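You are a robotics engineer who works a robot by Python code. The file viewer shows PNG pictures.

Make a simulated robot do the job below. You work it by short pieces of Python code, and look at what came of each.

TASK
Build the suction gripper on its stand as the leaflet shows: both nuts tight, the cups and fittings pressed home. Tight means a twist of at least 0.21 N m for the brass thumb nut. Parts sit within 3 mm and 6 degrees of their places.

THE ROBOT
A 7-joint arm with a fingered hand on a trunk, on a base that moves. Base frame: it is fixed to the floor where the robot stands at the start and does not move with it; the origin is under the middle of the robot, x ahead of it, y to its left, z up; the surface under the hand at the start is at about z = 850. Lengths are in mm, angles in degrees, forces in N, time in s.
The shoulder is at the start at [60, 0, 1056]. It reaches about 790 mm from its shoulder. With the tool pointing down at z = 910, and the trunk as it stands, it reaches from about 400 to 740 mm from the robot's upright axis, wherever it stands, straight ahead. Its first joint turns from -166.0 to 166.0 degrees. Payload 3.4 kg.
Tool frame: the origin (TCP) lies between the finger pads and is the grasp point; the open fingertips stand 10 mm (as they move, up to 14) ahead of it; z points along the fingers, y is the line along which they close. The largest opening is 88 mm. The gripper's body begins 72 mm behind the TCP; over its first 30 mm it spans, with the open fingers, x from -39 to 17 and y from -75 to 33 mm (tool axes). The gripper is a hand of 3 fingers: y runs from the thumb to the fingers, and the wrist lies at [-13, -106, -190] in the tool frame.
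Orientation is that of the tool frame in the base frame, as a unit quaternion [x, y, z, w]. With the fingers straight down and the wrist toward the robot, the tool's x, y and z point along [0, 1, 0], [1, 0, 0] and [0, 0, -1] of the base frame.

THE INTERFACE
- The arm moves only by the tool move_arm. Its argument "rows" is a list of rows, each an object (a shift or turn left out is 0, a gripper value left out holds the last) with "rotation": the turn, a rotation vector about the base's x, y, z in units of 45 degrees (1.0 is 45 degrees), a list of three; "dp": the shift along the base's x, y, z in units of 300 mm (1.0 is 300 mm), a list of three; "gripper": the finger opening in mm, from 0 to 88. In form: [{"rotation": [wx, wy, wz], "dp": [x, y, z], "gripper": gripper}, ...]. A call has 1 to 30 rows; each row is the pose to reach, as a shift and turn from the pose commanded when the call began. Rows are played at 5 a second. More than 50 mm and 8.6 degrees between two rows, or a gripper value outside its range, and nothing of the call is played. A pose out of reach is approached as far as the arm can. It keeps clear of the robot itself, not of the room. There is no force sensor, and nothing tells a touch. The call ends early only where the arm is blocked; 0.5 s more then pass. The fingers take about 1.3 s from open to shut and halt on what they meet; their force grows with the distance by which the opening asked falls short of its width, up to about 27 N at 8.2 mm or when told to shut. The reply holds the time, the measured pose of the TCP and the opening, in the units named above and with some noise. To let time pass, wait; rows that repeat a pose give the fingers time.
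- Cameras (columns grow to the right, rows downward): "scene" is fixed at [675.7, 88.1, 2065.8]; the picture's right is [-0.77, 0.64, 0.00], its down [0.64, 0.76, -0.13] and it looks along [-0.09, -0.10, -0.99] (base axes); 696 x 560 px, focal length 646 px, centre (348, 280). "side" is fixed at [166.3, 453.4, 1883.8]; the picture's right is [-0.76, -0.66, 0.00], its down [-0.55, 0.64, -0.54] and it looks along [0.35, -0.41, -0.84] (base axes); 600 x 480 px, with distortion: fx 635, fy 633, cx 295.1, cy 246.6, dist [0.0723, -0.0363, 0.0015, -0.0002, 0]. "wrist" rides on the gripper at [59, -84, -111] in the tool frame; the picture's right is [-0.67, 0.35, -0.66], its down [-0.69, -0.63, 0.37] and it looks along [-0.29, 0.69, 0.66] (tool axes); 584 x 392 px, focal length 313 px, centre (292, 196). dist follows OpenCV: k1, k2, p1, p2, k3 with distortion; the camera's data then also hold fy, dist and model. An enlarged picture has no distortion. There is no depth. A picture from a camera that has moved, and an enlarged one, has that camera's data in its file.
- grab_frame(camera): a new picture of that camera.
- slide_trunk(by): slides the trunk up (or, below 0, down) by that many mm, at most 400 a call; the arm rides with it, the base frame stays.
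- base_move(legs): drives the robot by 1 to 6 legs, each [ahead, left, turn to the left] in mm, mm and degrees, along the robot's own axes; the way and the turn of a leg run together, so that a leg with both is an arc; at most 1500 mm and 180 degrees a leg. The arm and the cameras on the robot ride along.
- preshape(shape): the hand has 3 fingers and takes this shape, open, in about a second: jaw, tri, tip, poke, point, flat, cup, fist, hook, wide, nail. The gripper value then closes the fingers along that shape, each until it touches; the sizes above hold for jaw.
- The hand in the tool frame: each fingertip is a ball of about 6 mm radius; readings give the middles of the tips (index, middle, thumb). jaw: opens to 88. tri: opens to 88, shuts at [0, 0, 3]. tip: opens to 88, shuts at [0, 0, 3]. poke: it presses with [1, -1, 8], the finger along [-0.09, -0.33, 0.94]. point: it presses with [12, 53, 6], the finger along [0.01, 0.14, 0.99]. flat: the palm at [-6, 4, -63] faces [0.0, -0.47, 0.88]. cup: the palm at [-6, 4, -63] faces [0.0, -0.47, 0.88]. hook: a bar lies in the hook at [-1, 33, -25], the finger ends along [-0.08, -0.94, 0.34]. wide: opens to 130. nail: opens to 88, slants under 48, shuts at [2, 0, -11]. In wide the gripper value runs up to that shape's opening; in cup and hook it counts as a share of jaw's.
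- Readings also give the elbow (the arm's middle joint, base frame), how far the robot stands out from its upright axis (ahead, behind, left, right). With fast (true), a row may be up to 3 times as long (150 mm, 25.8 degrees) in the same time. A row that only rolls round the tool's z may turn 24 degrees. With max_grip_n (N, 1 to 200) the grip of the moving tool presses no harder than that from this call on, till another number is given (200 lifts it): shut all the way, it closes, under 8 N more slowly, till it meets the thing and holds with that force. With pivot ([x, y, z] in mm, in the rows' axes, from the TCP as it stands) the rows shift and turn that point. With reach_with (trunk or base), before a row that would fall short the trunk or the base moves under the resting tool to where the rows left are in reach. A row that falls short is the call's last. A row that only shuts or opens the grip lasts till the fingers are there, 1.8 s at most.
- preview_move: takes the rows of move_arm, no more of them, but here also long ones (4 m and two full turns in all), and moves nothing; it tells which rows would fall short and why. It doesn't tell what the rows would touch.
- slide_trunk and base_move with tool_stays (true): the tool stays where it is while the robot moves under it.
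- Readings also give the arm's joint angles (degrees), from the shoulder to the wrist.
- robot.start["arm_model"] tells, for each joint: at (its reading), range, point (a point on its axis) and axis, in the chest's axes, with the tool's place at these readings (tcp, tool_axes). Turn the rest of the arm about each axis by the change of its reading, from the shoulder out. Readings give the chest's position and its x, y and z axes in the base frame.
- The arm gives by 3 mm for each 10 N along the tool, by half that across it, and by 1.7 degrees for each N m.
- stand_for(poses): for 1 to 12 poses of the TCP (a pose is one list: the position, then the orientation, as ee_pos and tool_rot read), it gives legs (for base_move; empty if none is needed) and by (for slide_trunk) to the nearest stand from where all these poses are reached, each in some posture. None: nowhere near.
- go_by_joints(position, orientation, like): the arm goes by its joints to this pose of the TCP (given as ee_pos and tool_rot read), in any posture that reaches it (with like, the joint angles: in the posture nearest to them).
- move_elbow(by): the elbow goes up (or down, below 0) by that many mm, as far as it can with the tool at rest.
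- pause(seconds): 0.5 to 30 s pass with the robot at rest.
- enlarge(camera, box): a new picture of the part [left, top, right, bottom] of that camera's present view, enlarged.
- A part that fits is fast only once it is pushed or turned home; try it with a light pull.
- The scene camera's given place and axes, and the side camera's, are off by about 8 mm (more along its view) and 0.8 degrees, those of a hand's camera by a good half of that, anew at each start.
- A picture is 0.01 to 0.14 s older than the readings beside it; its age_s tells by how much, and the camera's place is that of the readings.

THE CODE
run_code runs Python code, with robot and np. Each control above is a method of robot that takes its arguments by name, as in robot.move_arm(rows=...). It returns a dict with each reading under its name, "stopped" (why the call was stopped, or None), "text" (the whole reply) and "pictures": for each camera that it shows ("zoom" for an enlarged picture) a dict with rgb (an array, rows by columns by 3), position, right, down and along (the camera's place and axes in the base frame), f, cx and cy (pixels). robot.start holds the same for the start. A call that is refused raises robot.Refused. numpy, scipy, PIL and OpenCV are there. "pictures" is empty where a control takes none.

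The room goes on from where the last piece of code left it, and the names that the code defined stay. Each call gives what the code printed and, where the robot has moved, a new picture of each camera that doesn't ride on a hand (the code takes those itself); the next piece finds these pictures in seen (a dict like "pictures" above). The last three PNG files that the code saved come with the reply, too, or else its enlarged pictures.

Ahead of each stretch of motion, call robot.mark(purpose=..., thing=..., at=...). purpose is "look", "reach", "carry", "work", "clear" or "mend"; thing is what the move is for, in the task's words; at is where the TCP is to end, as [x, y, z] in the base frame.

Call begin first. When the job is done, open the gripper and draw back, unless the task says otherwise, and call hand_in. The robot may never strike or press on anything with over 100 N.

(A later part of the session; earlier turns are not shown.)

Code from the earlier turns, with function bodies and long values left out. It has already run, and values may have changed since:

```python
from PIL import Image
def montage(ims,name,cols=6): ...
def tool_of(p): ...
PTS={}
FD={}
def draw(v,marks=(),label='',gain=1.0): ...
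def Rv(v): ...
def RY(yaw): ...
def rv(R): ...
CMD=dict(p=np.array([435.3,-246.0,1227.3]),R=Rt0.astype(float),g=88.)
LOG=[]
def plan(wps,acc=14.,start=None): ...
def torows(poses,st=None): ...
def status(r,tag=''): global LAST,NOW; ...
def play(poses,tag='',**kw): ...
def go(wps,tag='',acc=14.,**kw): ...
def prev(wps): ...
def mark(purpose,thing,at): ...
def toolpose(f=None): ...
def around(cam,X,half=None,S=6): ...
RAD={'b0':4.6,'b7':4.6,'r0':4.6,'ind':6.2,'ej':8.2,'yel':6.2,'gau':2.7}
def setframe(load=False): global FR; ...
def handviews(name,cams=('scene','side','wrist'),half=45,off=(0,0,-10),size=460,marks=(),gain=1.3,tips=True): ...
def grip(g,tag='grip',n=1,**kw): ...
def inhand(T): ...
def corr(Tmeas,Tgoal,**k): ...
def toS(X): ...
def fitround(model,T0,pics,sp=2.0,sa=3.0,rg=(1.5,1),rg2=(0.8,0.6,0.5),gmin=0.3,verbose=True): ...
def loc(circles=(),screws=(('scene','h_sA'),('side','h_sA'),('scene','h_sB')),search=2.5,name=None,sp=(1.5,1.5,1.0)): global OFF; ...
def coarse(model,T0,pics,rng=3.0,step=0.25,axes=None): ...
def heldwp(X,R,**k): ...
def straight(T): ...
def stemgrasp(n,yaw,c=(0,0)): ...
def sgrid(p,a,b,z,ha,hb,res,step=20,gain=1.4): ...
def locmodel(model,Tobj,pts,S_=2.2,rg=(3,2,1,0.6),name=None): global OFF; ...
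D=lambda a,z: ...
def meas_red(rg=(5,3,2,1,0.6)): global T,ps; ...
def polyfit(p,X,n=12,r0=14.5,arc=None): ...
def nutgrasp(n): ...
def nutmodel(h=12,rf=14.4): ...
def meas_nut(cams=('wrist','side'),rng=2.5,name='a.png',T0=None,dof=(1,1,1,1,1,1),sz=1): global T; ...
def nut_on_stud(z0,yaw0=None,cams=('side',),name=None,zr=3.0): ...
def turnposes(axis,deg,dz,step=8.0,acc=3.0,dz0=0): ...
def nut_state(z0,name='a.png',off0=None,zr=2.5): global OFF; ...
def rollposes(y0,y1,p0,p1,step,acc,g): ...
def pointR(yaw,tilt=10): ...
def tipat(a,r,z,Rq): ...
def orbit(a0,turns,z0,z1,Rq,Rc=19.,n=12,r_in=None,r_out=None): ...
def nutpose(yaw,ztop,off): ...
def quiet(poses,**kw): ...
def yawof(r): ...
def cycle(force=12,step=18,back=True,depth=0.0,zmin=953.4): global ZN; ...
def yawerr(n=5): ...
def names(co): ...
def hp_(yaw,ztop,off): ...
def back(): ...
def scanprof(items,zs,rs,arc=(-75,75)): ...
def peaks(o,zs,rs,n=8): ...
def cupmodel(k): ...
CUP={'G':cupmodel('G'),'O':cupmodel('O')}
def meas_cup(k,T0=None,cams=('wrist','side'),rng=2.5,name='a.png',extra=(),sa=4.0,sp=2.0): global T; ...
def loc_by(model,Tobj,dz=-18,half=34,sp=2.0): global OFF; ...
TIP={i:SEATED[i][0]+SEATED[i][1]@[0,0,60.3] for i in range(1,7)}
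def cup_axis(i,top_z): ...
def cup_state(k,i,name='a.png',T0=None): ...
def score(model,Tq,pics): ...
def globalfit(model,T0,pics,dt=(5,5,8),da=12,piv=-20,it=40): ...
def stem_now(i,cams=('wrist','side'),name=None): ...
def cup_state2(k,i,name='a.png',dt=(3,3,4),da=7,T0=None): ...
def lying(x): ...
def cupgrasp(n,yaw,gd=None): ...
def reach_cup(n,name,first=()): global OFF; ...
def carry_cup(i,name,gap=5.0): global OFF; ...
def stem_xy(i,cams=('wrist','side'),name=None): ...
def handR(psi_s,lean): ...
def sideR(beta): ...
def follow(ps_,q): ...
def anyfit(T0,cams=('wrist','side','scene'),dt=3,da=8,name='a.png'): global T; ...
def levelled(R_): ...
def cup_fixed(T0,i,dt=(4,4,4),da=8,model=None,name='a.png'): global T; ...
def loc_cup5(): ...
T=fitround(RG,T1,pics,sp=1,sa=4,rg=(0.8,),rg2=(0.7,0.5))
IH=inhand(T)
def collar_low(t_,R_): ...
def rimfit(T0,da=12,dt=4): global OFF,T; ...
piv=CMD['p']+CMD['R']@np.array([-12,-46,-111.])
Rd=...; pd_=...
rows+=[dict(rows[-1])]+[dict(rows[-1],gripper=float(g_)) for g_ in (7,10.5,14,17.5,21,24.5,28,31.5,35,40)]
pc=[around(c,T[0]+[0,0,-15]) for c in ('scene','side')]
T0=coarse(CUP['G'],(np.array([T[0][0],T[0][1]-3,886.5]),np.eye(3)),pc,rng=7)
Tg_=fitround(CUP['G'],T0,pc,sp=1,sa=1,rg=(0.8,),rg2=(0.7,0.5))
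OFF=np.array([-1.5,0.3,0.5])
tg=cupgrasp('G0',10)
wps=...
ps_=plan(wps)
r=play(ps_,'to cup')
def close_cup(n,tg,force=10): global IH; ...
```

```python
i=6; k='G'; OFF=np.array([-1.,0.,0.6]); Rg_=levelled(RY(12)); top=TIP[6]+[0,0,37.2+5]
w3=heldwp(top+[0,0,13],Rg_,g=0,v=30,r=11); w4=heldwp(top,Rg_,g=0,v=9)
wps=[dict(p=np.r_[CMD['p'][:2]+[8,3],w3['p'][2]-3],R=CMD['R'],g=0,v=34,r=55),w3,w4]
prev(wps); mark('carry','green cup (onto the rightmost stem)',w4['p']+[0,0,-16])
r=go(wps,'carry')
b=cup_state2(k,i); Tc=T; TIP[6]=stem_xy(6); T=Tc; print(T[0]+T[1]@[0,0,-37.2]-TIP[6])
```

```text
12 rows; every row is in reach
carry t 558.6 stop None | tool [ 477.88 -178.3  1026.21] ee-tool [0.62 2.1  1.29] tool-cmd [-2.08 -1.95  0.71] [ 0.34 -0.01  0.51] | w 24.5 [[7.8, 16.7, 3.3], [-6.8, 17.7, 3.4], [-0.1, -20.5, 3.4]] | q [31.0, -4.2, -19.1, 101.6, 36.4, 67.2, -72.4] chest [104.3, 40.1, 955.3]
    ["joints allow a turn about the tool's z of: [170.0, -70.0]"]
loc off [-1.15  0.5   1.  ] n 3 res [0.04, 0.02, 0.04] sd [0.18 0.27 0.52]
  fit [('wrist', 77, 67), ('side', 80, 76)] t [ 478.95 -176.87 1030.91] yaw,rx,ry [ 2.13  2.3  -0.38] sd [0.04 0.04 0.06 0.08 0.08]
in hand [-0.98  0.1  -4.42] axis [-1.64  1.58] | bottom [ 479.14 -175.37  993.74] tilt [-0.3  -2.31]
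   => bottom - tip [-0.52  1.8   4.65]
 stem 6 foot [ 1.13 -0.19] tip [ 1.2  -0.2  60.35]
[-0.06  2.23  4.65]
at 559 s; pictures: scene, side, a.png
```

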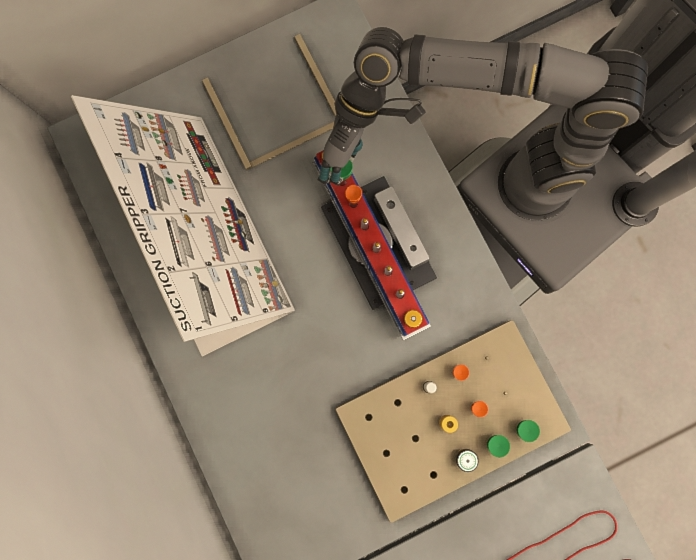

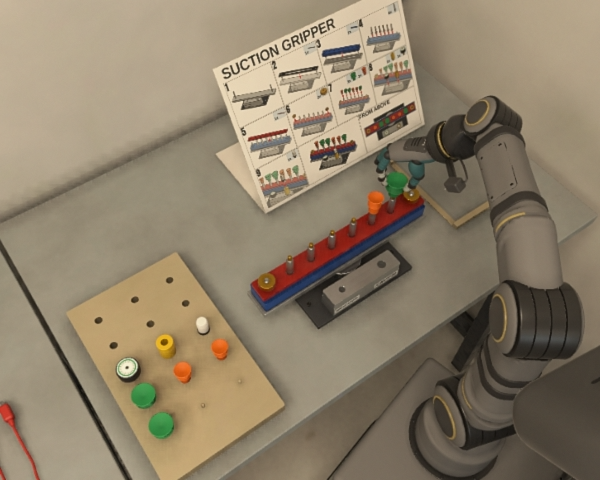

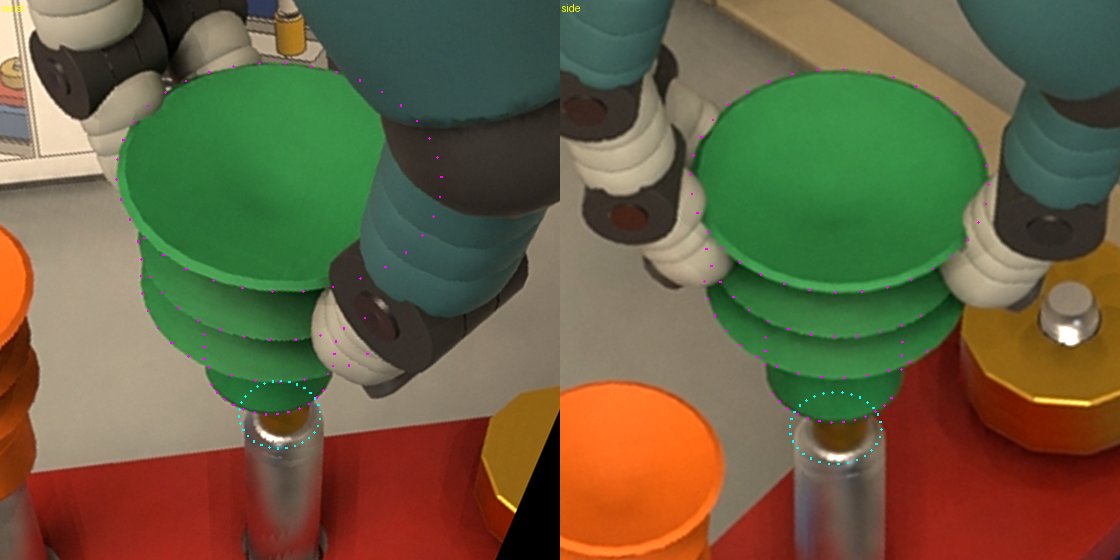

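```python
def insert_cup(i,k,depth=10.5):
    global IH
    IH=inhand(T)
    w1=corr(T,cup_axis(i,TIP[i][2]+37.2+2.0),g=0,v=3.5,r=1); w2=corr(T,cup_axis(i,TIP[i][2]+37.2-depth),g=0,v=3.0)
    r=go([w1,w2],'on stem')
    return cup_state2(k,i,dt=(3,3,6))
b=insert_cup(6,'G')
```

```text
on stem t 561.2 stop None | tool [ 478.25 -177.58 1010.34] ee-tool [ 1.95 -1.02  0.36] tool-cmd [-1.93 -0.29 -0.02] [ 0.62 -0.25  0.29] | w 20.5 [[6.5, 14.8, 2.8], [-8.2, 15.7, 3.1], [1.1, -15.1, 2.5]] | q [30.6, -5.1, -18.6, 105.1, 35.8, 63.1, -74.1] chest [104.4, 40.1, 955.3]
    ["joints allow a turn about the tool's z of: [170.0, -80.0]"]
loc off [-0.82  1.1   0.38] n 3 res [0.05, 0.01, 0.03] sd [0.18 0.27 0.53]
  fit [('wrist', 76, 65), ('side', 76, 71)] t [ 479.88 -177.57 1015.51] yaw,rx,ry [ 1.91 -0.04  0.85] sd [0.05 0.04 0.07 0.07 0.08]
in hand [-1.57  0.37 -4.73] axis [-1.53  2.74] | bottom [ 479.33 -177.61  978.31] tilt [0.85 0.07]
   => bottom - tip [  0.12  -0.02 -10.78]
at 561 s; pictures: scene, side, a.png
```

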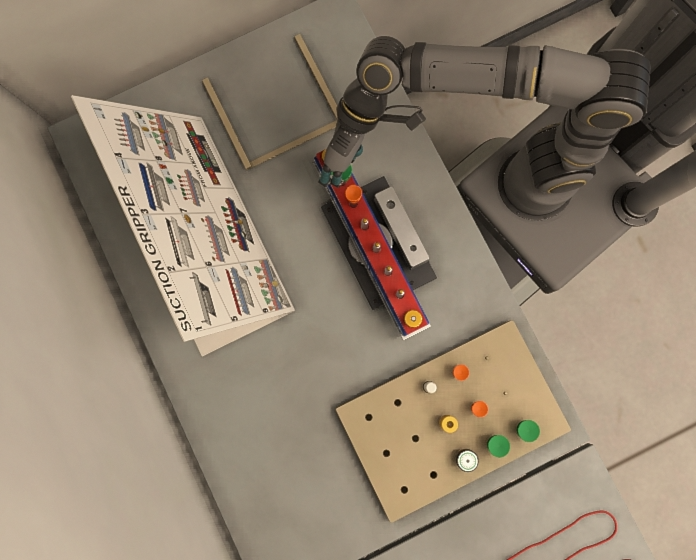

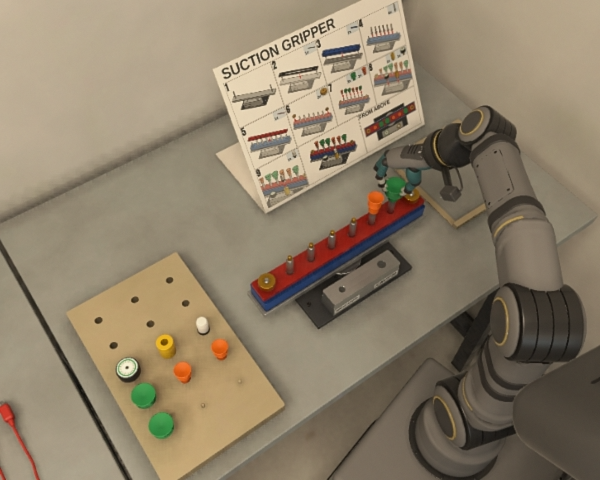

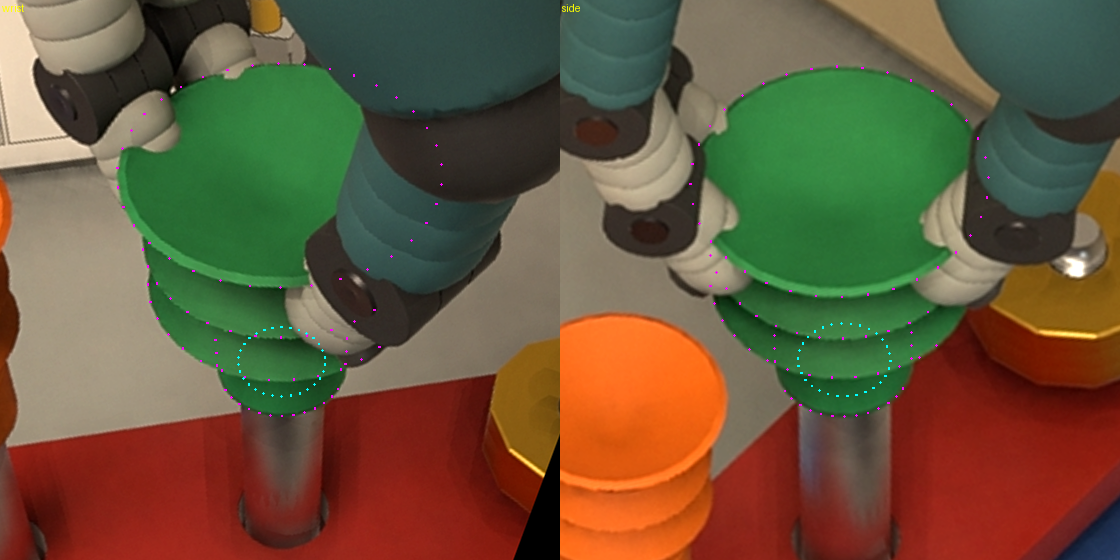

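```python
def press_pull(i,k,name,press=5.0,pull=2.2):
    global OFF
    z0=OFF[2]; o0=OFF.copy()
    mark('work',name+' (press home)',CMD['p']+[0,0,-press])
    r=go([dict(p=CMD['p']+[0,0,-press],R=CMD['R'],g=0,v=2.5)],'press'); OFF=o0+[0,0,press-1]
    b1=cup_state2(k,i,dt=(2,2,4),da=4,T0=T,name='a.png'); f1=(OFF[2]-z0)/0.3
    up=max(OFF[2]-z0,0)+pull
    mark('work',name+' (check with a light pull)',CMD['p']+[0,0,up])
    r=go([dict(p=CMD['p']+[0,0,up],R=CMD['R'],g=0,v=3.0)],'pull'); OFF=o0-[0,0,pull-0.5]
    b2=cup_state2(k,i,dt=(2,2,5),da=4,T0=T,name='b.png'); f2=(z0-OFF[2])/0.3
    print('PRESS %.0f N depth %.2f | PULL %.0f N depth %.2f'%(f1,-b1[2],f2,-b2[2])); return b2[2]<-9.9
ok=press_pull(6,'G','green cup')
```

```text
press t 562.1 stop None | tool [ 477.78 -175.81 1010.57] ee-tool [ 2.22 -2.49  0.13] tool-cmd [-2.41  1.48  5.21] [ 0.58 -0.6   0.27] | w 19.2 [[6.5, 14.8, 2.8], [-8.1, 16.5, 3.9], [1.1, -15.1, 2.5]] | q [30.6, -5.2, -18.7, 105.4, 36.2, 62.8, -74.6] chest [105.0, 40.9, 956.2]
    ["joints allow a turn about the tool's z of: [170.0, -80.0]"]
loc off [-0.77  1.12  5.18] n 3 res [0.01, 0.02, 0.02] sd [0.18 0.27 0.53]
  fit [('wrist', 80, 69), ('side', 77, 71)] t [ 479.71 -177.65 1015.46] yaw,rx,ry [ 1.91 -0.08  0.71] sd [0.05 0.04 0.07 0.07 0.09]
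in hand [-1.64  0.17 -4.87] axis [-1.58  2.94] | bottom [ 479.24 -177.72  978.26] tilt [0.71 0.11]
   => bottom - tip [  0.04  -0.13 -10.83]
pull t 563.1 stop None | tool [ 479.3  -177.12 1012.08] ee-tool [ 1.3  -1.78 -0.88] tool-cmd [-0.88  0.18 -0.29] [ 0.56 -0.42  0.34] | w 18.4 [[7.1, 13.1, 2.7], [-6.8, 15.1, 4.6], [0.8, -15.2, 2.2]] | q [30.6, -5.1, -18.7, 104.9, 35.8, 63.1, -74.1] chest [105.4, 40.5, 955.8]
    ["joints allow a turn about the tool's z of: [170.0, -80.0]"]
loc off [-0.32  0.63 -1.4 ] n 3 res [0.04, 0.03, 0.06] sd [0.18 0.27 0.53]
  fit [('wrist', 78, 68), ('side', 77, 70)] t [ 480.22 -177.98 1015.2 ] yaw,rx,ry [1.91 0.03 1.01] sd [0.05 0.04 0.07 0.07 0.09]
in hand [-1.48  0.21 -4.19] axis [-1.73  3.04] | bottom [ 479.56 -177.99  978.01] tilt [1.01 0.01]
   => bottom - tip [  0.35  -0.39 -11.08]
PRESS 16 N depth 10.83 | PULL 6 N depth 11.08
at 563 s; pictures: scene, side, a.png, b.png
```

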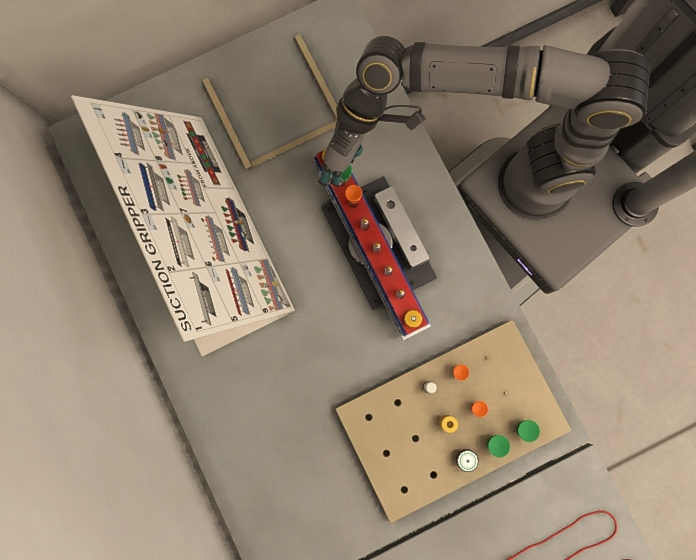

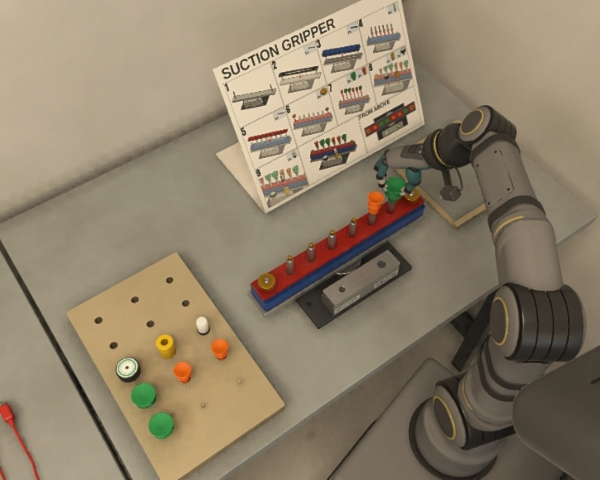

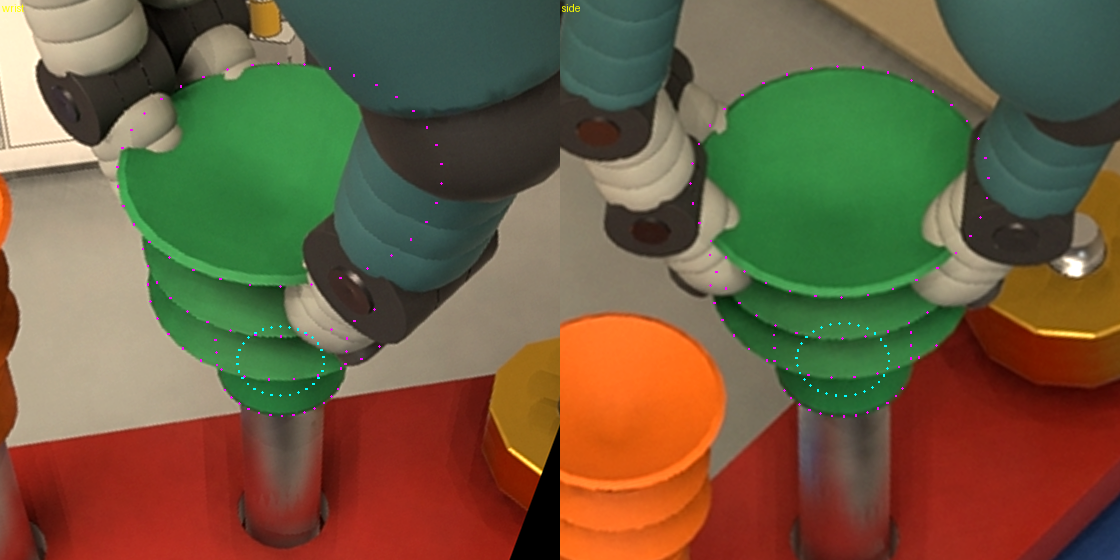

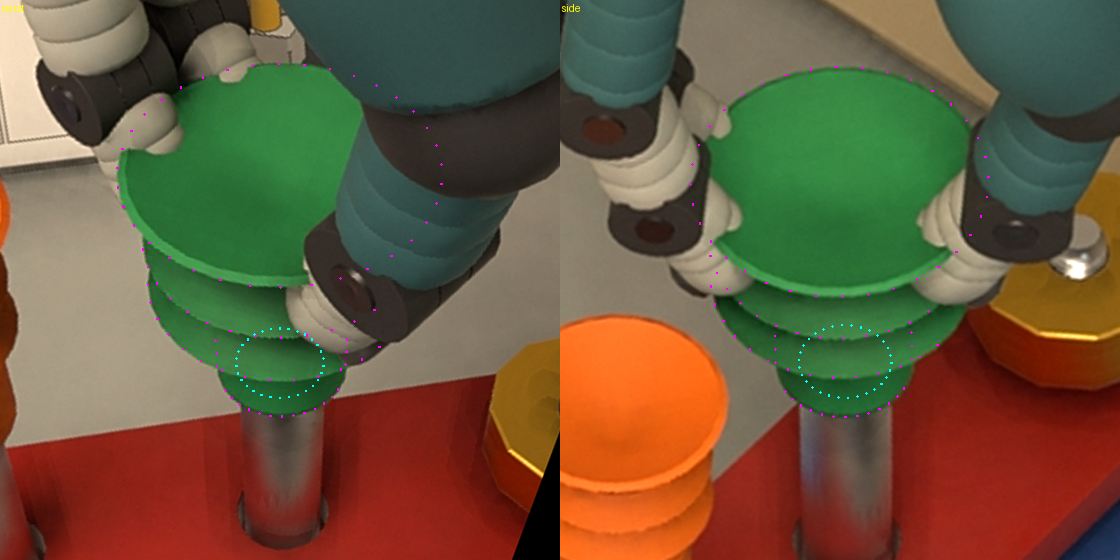

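```python
import inspect
def release_cup(name,g=54):
    mark('clear',name,CMD['p']+[0,0,35])
    return grip(g,'open')
release_cup('green cup')
tg=reach_cup('O2','orange cup',first=[dict(p=CMD['p']+[0,0,36],R=CMD['R'],g=54,v=20,r=14)])
handviews('a.png') if False else None
montage([draw(around(c,tg,half=45),[],c,1.0).resize((500,500)) for c in ('wrist','side','scene')],'b.png',3)
```

```text
open t 564.6 stop None | tool [ 479.98 -177.88 1011.59] ee-tool [0.32 0.58 2.01] tool-cmd [-0.21 -0.59 -0.77] [ 0.36 -0.12  0.4 ] | w 52.3 [[8.0, 33.3, 3.0], [-6.8, 32.0, 3.6], [-0.1, -32.8, 1.9]] | q [30.5, -5.1, -18.5, 104.7, 35.4, 63.1, -73.8] chest [105.3, 40.5, 956.0]
    ["joints allow a turn about the tool's z of: [170.0, -80.0]"]
19 rows; every row is in reach
to O2 t 569.0 stop None | tool [535.35 212.71 905.85] ee-tool [ 0.35 -1.01  0.45] tool-cmd [-2.67  0.53  0.62] [0.28 0.31 0.12] | w 44.0 [[6.3, 28.1, 3.9], [-6.9, 27.9, 3.3], [-0.4, -28.9, 2.0]] | q [4.9, -3.0, 23.2, 122.1, 25.4, 27.3, -35.6] chest [105.4, 40.9, 956.0]
    ["joints allow a turn about the tool's z of: [0.0, -160.0]"]
  fit [('wrist', 88, 87)] t [536.39 211.46 910.1 ] yaw,rx,ry [-0.  0.  0.] sd [0.13 0.02 0.15]
off [-3.49  2.31  0.93]
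tool-tg [-0.79  1.31  0.93]
at 569 s; pictures: scene, side, b.png
```

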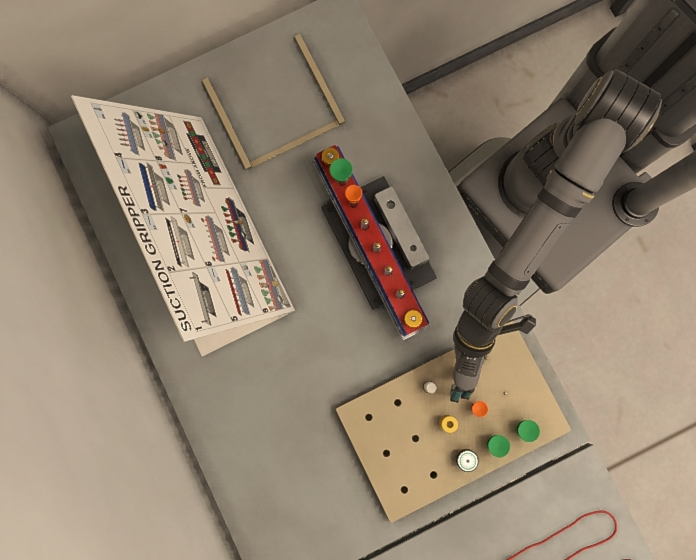

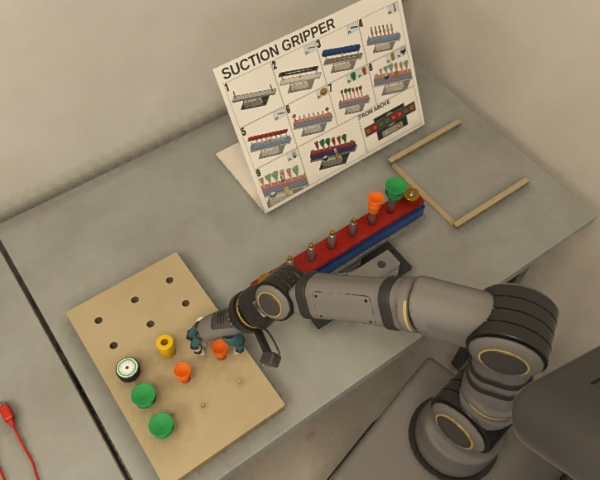

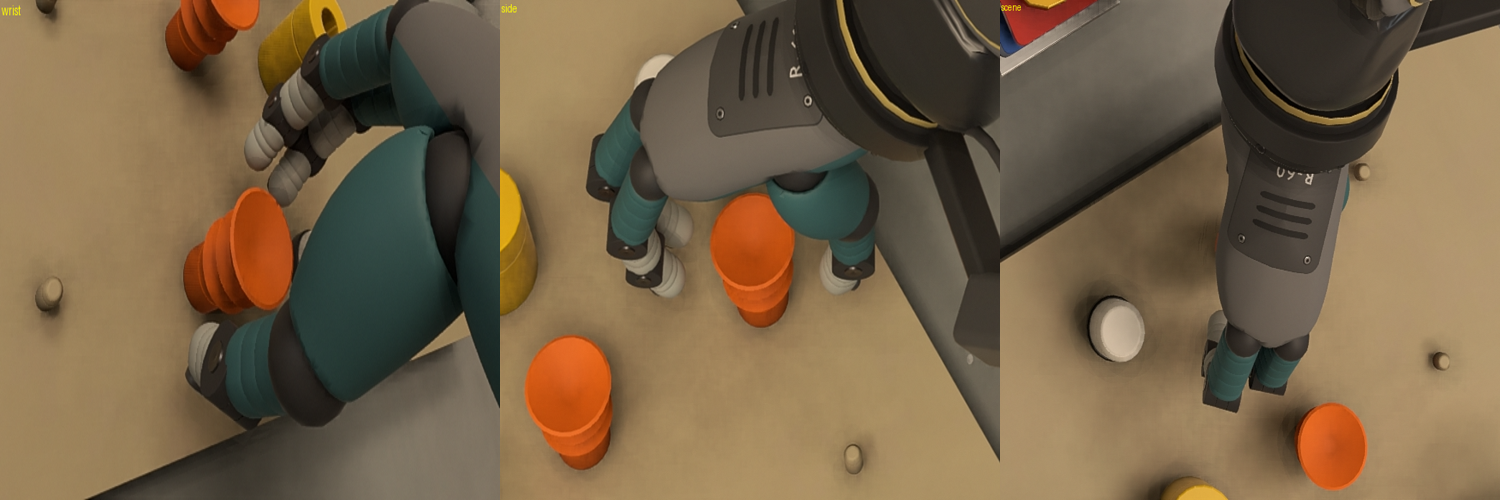

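```python
close_cup('O2',tg)
```

```text
close t 571.8 stop None | tool [536.71 210.75 905.8 ] ee-tool [0.69 0.25 0.2 ] tool-cmd [-2.1  -0.12  1.5 ] [0.37 0.28 0.1 ] | w 16.5 [[6.8, 11.7, 2.4], [-7.9, 12.6, 3.0], [0.0, -15.6, 1.6]] | q [5.0, -2.8, 23.0, 121.9, 25.8, 27.2, -36.2] chest [105.3, 40.9, 956.0]
    ["joints allow a turn about the tool's z of: [0.0, -160.0]"]
loc off [-2.92  1.98  1.34] n 2 res [0.07, 0.1] sd [0.23 0.22 0.56]
  fit [('wrist', 85, 71), ('side', 85, 75)] t [535.31 212.96 911.05] yaw,rx,ry [ 0.01 -1.04  1.44] sd [0.05 0.03 0.07 0.07 0.07]
in hand [ 0.46 -0.4  -5.4 ] axis [0.49 1.76] | bottom [534.38 212.28 873.87] tilt [1.44 1.04]
[-0.29  0.19  0.02]
at 572 s; pictures: scene, side, a.png
```

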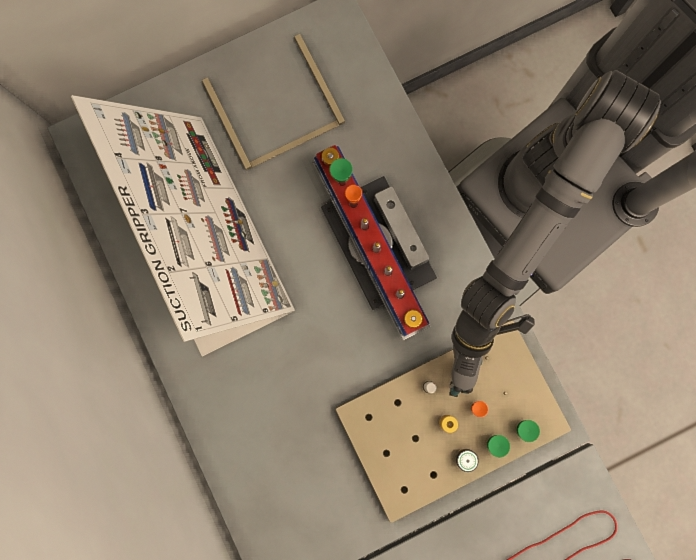

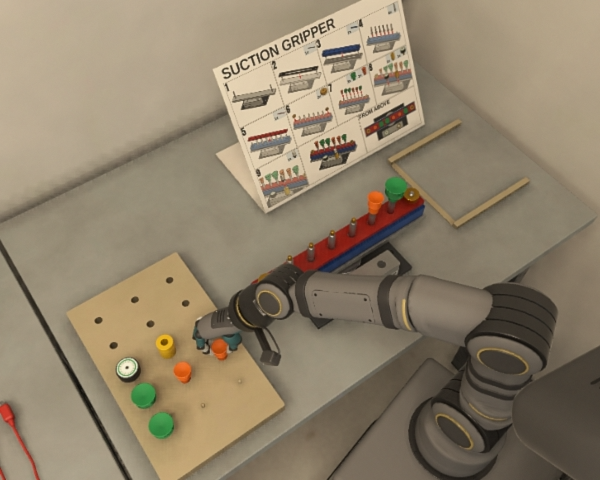

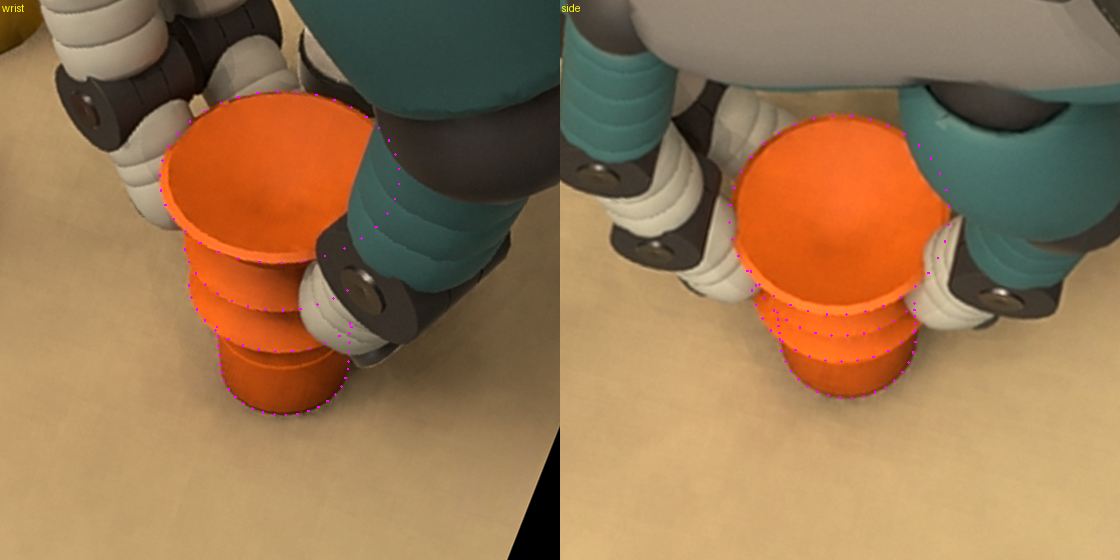

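```python
i=4;k='O'
r=carry_cup(i,'orange cup')
b=cup_state2(k,i); Tc=T; TIP[i]=stem_xy(i); T=Tc
print('bottom - tip',T[0]+T[1]@[0,0,-37.2]-TIP[i])
```

```text
15 rows; every row is in reach
carry t 575.2 stop None | tool [ 499.47  -91.39 1025.21] ee-tool [ 3.03 -0.21  0.89] tool-cmd [-2.49 -1.14 -0.33] [0.57 0.01 0.18] | w 14.8 [[7.8, 11.0, 2.9], [-7.9, 12.6, 3.0], [-0.5, -15.6, 1.8]] | q [23.7, -9.9, -11.7, 106.6, 31.7, 64.4, -64.8] chest [104.0, 40.1, 955.9]
    ["joints allow a turn about the tool's z of: [160.0, -80.0]"]
loc off [-0.58  0.17  0.5 ] n 3 res [0.03, 0.05, 0.03] sd [0.18 0.24 0.52]
  fit [('wrist', 86, 79), ('side', 89, 84)] t [ 501.    -90.12 1030.94] yaw,rx,ry [-14.91  -1.85   1.48] sd [0.05 0.03 0.06 0.07 0.07]
in hand [ 0.14 -0.34 -4.89] axis [1.21 2.46] | bottom [499.77 -91.04 993.77] tilt [1.9  1.41]
   => bottom - tip [-0.65 -0.78  4.52]
 stem 4 foot [ 0.77 -0.71] tip [ 0.81 -0.8  60.35]
bottom - tip [-0.4  -0.32  4.7 ]
at 575 s; pictures: scene, side, a.png
```

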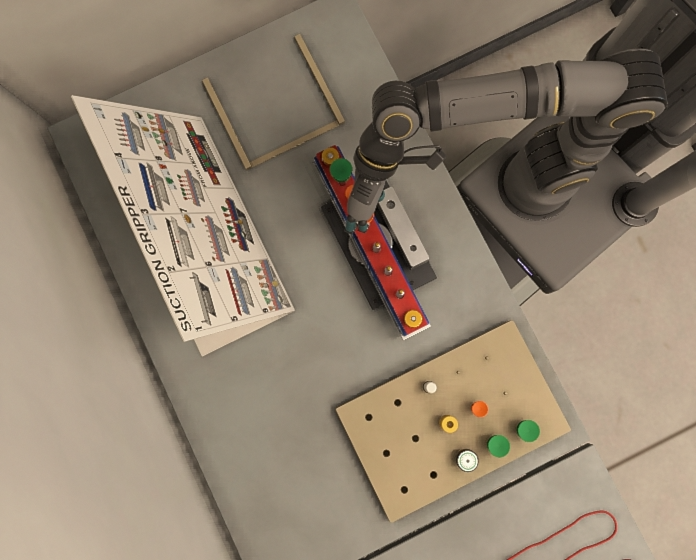

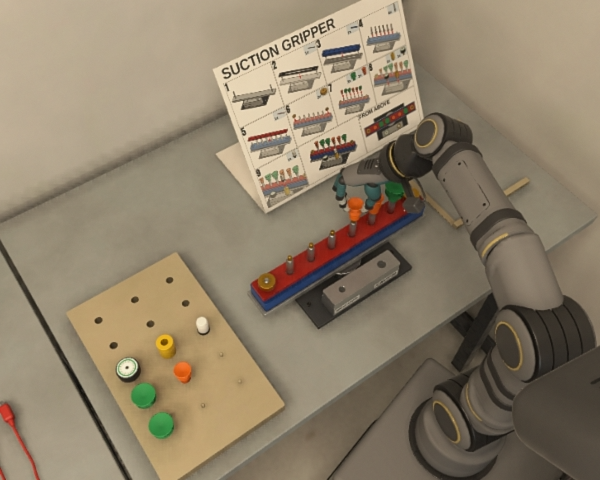

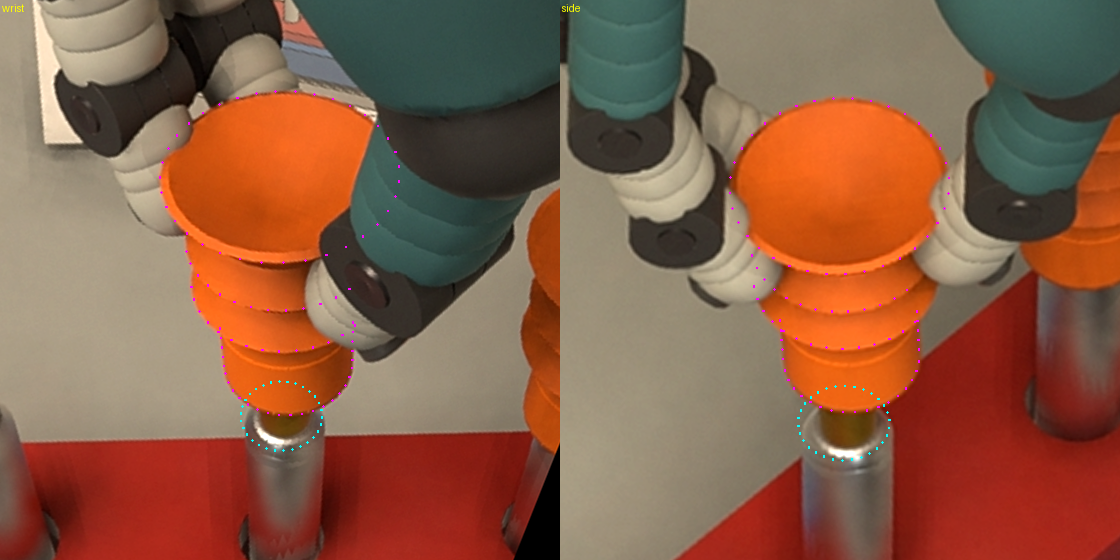

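```python
b=insert_cup(i,k)
```

```text
on stem t 577.5 stop None | tool [ 500.94  -92.67 1012.92] ee-tool [-1.34  0.97 -0.12] tool-cmd [-0.36 -1.95  2.51] [ 0.27 -0.11  0.19] | w 9.1 [[8.0, 8.5, 3.7], [-8.0, 4.1, 0.8], [-1.2, -7.6, 0.1]] | q [23.8, -10.5, -13.1, 110.1, 35.0, 62.1, -68.7] chest [103.5, 40.1, 955.9]
    ["joints allow a turn about the tool's z of: [160.0, -90.0]"]
loc off [-1.55 -0.81  3.77] n 3 res [0.04, 0.16, 0.07] sd [0.18 0.24 0.53]
  fit [('wrist', 39, 25), ('side', 63, 44)] t [ 496.1   -87.19 1017.34] yaw,rx,ry [-15.04  -2.71  -4.98] sd [0.1  0.07 0.15 0.16 0.17]
in hand [ 5.38 -1.79 -3.16] axis [ 5.96 -0.05] | bottom [498.77 -89.72 980.33] tilt [-4.1  3.9]
   => bottom - tip [-1.4   1.   -8.75]
at 580 s; pictures: scene, side, a.png
```

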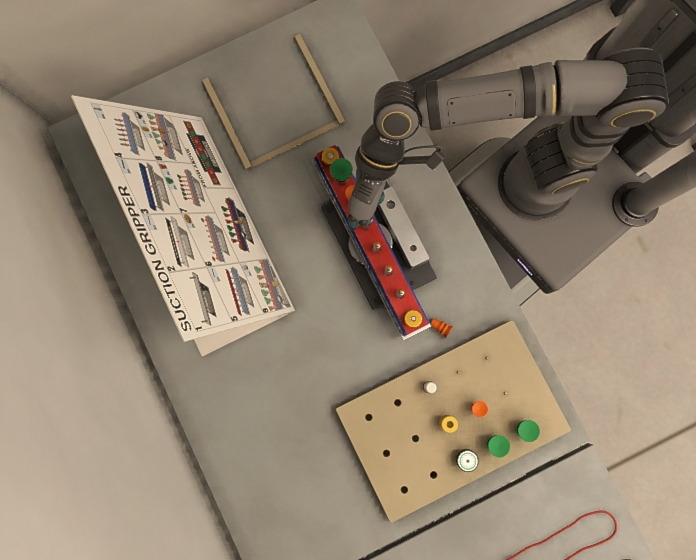

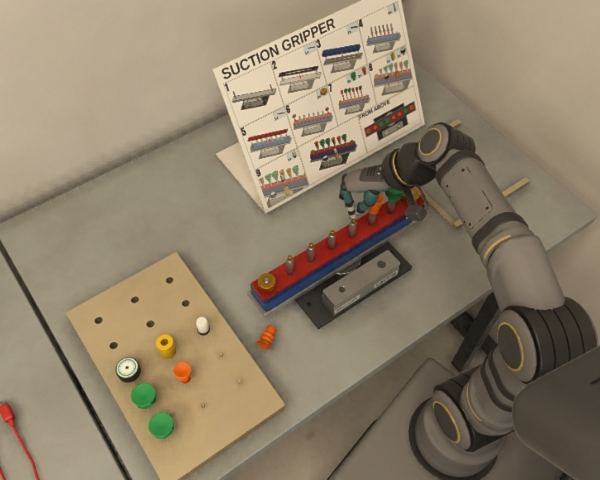

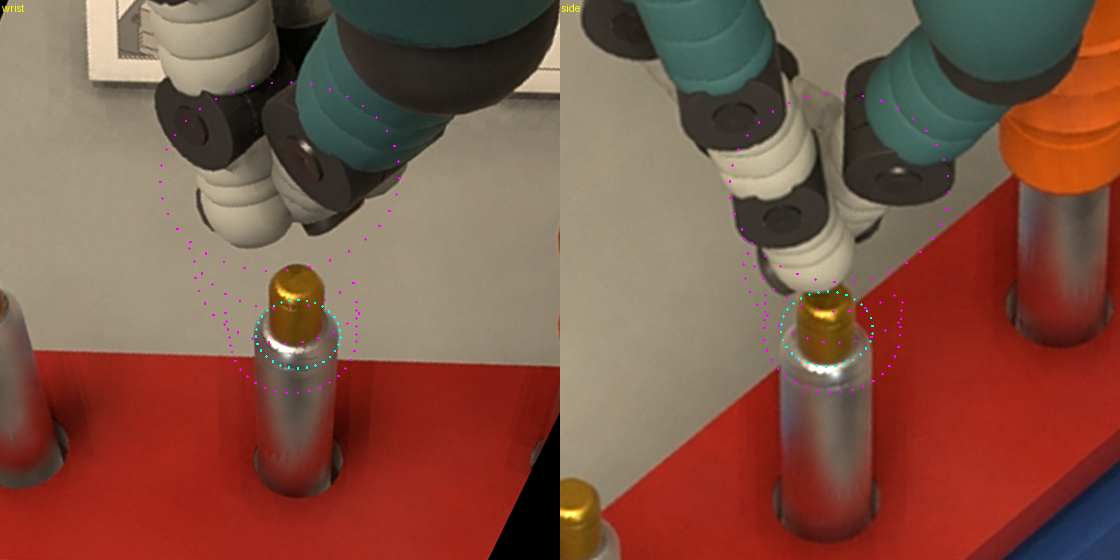

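```python
for L in LOG[-42:]:
    print(L['t'],'cmd',L['cmd'],'cam-cmd',L['cam']-L['cmd'],'ee-cmd',L['ee']-L['cmd'],'rot',rv(L['R']@L['cR'].T),'g',L['g'],'w',L['w'],L['tips'])
p=dict(robot.grab_frame(camera='wrist')['pictures']['wrist']); p['cam']='wrist'; t_,R_=tool_of(p); print('now tool-cmd',t_-CMD['p'],rv(R_@CMD['R'].T))
loc([],search=3,sp=(2,2,3),name='b.png')
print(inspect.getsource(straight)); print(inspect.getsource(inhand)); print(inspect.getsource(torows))
```

```text
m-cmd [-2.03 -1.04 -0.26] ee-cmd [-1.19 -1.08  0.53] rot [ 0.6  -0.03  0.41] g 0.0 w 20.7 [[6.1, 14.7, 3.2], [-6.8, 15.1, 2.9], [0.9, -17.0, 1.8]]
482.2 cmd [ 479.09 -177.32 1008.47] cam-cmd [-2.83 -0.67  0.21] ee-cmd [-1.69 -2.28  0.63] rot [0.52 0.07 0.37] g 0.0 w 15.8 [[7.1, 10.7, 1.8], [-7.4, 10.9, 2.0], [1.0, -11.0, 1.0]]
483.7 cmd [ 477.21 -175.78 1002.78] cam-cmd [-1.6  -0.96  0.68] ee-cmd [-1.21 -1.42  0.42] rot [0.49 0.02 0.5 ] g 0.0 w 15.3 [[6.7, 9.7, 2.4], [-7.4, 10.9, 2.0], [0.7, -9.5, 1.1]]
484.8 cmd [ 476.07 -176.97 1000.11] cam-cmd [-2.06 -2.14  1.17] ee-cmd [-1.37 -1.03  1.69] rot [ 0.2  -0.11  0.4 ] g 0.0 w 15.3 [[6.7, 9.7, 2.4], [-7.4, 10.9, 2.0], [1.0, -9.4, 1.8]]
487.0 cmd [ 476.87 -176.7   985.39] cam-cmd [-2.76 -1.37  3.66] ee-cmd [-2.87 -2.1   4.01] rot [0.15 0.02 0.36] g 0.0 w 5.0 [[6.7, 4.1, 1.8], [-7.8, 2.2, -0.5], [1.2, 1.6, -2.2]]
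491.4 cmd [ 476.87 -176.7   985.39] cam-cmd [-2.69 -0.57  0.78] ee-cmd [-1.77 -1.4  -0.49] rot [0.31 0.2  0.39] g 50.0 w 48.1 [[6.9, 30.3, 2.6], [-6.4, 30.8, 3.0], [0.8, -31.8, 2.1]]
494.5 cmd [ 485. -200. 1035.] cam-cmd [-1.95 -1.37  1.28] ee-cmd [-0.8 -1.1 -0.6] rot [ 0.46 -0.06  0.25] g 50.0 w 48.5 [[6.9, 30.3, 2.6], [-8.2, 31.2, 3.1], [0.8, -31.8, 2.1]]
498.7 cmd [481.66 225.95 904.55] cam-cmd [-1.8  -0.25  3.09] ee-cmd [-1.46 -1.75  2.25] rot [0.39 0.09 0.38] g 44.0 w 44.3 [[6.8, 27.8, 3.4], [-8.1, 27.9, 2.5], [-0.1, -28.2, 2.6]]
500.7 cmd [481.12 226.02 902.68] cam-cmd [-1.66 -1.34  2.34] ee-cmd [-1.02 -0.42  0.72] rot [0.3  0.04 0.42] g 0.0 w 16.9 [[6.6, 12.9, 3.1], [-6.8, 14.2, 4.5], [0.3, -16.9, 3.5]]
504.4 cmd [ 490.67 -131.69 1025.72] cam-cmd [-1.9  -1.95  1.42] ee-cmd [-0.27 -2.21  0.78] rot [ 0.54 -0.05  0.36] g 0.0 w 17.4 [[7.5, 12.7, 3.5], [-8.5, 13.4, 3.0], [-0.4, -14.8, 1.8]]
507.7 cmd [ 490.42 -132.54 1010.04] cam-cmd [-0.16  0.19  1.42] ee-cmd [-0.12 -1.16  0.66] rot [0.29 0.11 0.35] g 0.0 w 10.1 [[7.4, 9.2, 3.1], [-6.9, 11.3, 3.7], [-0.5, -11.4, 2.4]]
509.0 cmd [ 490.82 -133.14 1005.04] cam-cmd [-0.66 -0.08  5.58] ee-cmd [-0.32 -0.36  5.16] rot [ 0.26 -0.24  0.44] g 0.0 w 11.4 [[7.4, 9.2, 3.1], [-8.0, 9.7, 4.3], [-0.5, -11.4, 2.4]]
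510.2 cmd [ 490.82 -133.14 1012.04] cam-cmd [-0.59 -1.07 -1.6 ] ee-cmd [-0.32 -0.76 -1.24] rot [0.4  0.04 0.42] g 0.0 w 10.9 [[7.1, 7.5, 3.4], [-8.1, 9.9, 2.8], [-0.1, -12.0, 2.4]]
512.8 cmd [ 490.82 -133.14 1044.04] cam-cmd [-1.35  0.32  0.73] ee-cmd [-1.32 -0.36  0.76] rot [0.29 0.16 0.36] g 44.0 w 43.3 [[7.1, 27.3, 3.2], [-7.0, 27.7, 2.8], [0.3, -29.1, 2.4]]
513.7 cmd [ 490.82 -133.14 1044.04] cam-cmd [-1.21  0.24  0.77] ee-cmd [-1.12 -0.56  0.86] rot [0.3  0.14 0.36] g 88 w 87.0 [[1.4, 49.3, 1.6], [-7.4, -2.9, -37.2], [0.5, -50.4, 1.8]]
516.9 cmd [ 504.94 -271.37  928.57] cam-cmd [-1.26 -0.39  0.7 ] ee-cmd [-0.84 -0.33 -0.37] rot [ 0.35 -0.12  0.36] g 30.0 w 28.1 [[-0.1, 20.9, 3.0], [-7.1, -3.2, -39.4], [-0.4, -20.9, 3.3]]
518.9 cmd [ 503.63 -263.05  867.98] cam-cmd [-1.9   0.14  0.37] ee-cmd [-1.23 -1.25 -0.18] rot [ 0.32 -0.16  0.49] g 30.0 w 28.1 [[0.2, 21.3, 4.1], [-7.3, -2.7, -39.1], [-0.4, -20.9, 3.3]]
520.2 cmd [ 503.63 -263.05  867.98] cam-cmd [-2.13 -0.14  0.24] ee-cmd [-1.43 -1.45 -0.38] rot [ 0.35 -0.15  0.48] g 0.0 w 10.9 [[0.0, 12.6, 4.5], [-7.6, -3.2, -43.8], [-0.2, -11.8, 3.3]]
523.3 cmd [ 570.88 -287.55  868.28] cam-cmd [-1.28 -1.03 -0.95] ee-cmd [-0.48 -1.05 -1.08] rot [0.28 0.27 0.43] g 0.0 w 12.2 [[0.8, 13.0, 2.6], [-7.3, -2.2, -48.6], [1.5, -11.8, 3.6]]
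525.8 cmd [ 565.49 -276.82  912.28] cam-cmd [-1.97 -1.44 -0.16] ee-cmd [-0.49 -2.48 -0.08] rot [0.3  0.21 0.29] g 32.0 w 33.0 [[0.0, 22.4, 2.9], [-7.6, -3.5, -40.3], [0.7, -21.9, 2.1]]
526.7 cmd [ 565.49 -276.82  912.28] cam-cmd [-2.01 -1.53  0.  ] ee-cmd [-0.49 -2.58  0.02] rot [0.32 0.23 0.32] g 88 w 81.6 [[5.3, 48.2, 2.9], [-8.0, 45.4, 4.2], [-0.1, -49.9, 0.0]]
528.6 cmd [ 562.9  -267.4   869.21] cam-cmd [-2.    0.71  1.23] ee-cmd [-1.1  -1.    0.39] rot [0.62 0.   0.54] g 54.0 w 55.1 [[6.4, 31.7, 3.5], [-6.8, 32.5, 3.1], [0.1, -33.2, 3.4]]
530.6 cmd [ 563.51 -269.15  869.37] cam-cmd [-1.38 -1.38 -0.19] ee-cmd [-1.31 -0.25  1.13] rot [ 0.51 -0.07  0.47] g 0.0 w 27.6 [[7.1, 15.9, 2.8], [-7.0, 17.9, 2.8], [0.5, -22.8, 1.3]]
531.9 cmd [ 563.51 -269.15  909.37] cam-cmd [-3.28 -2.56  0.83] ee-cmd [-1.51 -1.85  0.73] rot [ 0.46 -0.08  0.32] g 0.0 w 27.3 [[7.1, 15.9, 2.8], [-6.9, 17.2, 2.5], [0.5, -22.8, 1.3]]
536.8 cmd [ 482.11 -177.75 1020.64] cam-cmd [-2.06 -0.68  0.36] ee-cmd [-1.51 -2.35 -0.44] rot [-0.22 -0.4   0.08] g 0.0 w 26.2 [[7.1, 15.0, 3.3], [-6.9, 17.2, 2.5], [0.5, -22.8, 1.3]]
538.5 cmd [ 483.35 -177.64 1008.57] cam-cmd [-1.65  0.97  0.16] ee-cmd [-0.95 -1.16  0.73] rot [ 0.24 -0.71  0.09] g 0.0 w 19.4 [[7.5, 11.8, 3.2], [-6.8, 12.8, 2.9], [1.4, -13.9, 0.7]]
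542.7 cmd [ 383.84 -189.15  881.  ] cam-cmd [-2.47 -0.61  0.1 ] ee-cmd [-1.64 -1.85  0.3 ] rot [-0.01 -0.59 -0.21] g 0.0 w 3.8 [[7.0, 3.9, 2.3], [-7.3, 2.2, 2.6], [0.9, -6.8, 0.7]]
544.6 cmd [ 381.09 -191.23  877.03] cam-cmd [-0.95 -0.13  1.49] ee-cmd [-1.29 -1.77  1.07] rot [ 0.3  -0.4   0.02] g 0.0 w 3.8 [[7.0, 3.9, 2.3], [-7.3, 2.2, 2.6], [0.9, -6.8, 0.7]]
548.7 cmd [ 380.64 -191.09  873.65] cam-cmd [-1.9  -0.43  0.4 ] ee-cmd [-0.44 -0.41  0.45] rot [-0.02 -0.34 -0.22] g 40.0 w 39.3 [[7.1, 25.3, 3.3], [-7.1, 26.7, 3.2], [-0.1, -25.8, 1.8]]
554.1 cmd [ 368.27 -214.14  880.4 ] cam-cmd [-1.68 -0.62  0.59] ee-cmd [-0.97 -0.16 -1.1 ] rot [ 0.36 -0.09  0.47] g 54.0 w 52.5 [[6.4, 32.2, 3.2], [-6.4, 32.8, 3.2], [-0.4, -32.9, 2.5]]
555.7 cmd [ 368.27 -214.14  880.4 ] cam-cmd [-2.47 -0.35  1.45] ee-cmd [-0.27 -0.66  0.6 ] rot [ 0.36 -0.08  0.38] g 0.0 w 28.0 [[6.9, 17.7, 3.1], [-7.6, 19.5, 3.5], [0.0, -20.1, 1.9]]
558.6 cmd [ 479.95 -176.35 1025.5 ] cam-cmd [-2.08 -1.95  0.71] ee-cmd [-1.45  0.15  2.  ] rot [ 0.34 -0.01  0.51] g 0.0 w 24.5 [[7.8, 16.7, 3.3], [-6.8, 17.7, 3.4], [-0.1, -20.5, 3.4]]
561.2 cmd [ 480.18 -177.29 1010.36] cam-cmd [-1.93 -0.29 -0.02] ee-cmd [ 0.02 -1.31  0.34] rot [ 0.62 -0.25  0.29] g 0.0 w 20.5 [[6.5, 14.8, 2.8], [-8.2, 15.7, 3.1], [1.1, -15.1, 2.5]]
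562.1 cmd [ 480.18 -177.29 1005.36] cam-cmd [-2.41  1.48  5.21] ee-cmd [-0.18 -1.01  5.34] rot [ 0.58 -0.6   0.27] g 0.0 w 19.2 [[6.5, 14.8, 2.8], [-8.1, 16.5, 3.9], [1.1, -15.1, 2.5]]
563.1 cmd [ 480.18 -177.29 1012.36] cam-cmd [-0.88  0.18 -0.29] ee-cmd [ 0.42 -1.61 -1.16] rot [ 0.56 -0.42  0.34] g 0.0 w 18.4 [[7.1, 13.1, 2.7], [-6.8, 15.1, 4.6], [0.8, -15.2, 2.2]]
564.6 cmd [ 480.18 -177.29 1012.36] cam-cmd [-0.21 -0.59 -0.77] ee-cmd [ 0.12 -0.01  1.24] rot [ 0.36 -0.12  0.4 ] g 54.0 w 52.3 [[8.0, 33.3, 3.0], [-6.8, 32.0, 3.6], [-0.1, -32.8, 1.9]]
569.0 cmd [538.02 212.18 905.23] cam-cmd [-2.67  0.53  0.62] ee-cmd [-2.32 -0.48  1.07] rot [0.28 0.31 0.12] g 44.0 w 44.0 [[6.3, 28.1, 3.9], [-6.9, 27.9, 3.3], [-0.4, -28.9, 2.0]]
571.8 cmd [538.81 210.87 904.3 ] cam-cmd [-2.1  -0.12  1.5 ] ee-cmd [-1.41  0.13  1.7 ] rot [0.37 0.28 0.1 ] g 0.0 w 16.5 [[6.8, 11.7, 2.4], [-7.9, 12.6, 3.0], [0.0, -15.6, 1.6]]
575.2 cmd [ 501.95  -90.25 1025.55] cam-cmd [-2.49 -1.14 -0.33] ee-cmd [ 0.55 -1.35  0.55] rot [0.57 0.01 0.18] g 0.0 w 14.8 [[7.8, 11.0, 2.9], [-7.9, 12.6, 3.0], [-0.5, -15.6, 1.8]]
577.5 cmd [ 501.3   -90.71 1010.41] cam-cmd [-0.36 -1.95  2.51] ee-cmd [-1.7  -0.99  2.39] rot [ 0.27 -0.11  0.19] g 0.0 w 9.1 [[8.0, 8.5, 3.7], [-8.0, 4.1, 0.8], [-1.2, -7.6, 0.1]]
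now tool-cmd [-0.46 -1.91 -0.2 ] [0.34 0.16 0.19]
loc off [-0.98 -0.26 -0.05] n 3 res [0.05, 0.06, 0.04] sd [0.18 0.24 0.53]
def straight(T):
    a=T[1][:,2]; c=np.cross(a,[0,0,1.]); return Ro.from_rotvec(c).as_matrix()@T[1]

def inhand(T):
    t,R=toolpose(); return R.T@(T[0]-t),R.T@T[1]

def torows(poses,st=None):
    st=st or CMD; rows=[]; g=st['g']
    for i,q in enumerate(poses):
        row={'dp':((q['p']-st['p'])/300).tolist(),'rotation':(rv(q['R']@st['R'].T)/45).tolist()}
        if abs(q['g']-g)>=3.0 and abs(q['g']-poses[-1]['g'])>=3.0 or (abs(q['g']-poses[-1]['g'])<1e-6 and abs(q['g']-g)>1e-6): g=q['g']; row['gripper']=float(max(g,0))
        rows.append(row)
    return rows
at 582 s; pictures: b.png
```

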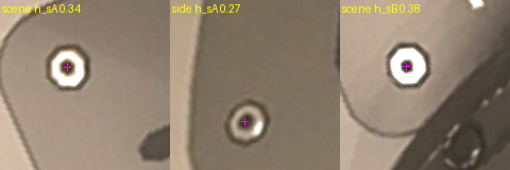

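```python
a=robot.enlarge(camera='scene',box=[385,275,500,380])['pictures']['zoom']
b=robot.enlarge(camera='side',box=[215,290,320,385])['pictures']['zoom']
montage([Image.fromarray(a['rgb']).resize((700,640)),Image.fromarray(b['rgb']).resize((700,640))],'a.png',2)
```

```text
at 584 s; pictures: a.png
```

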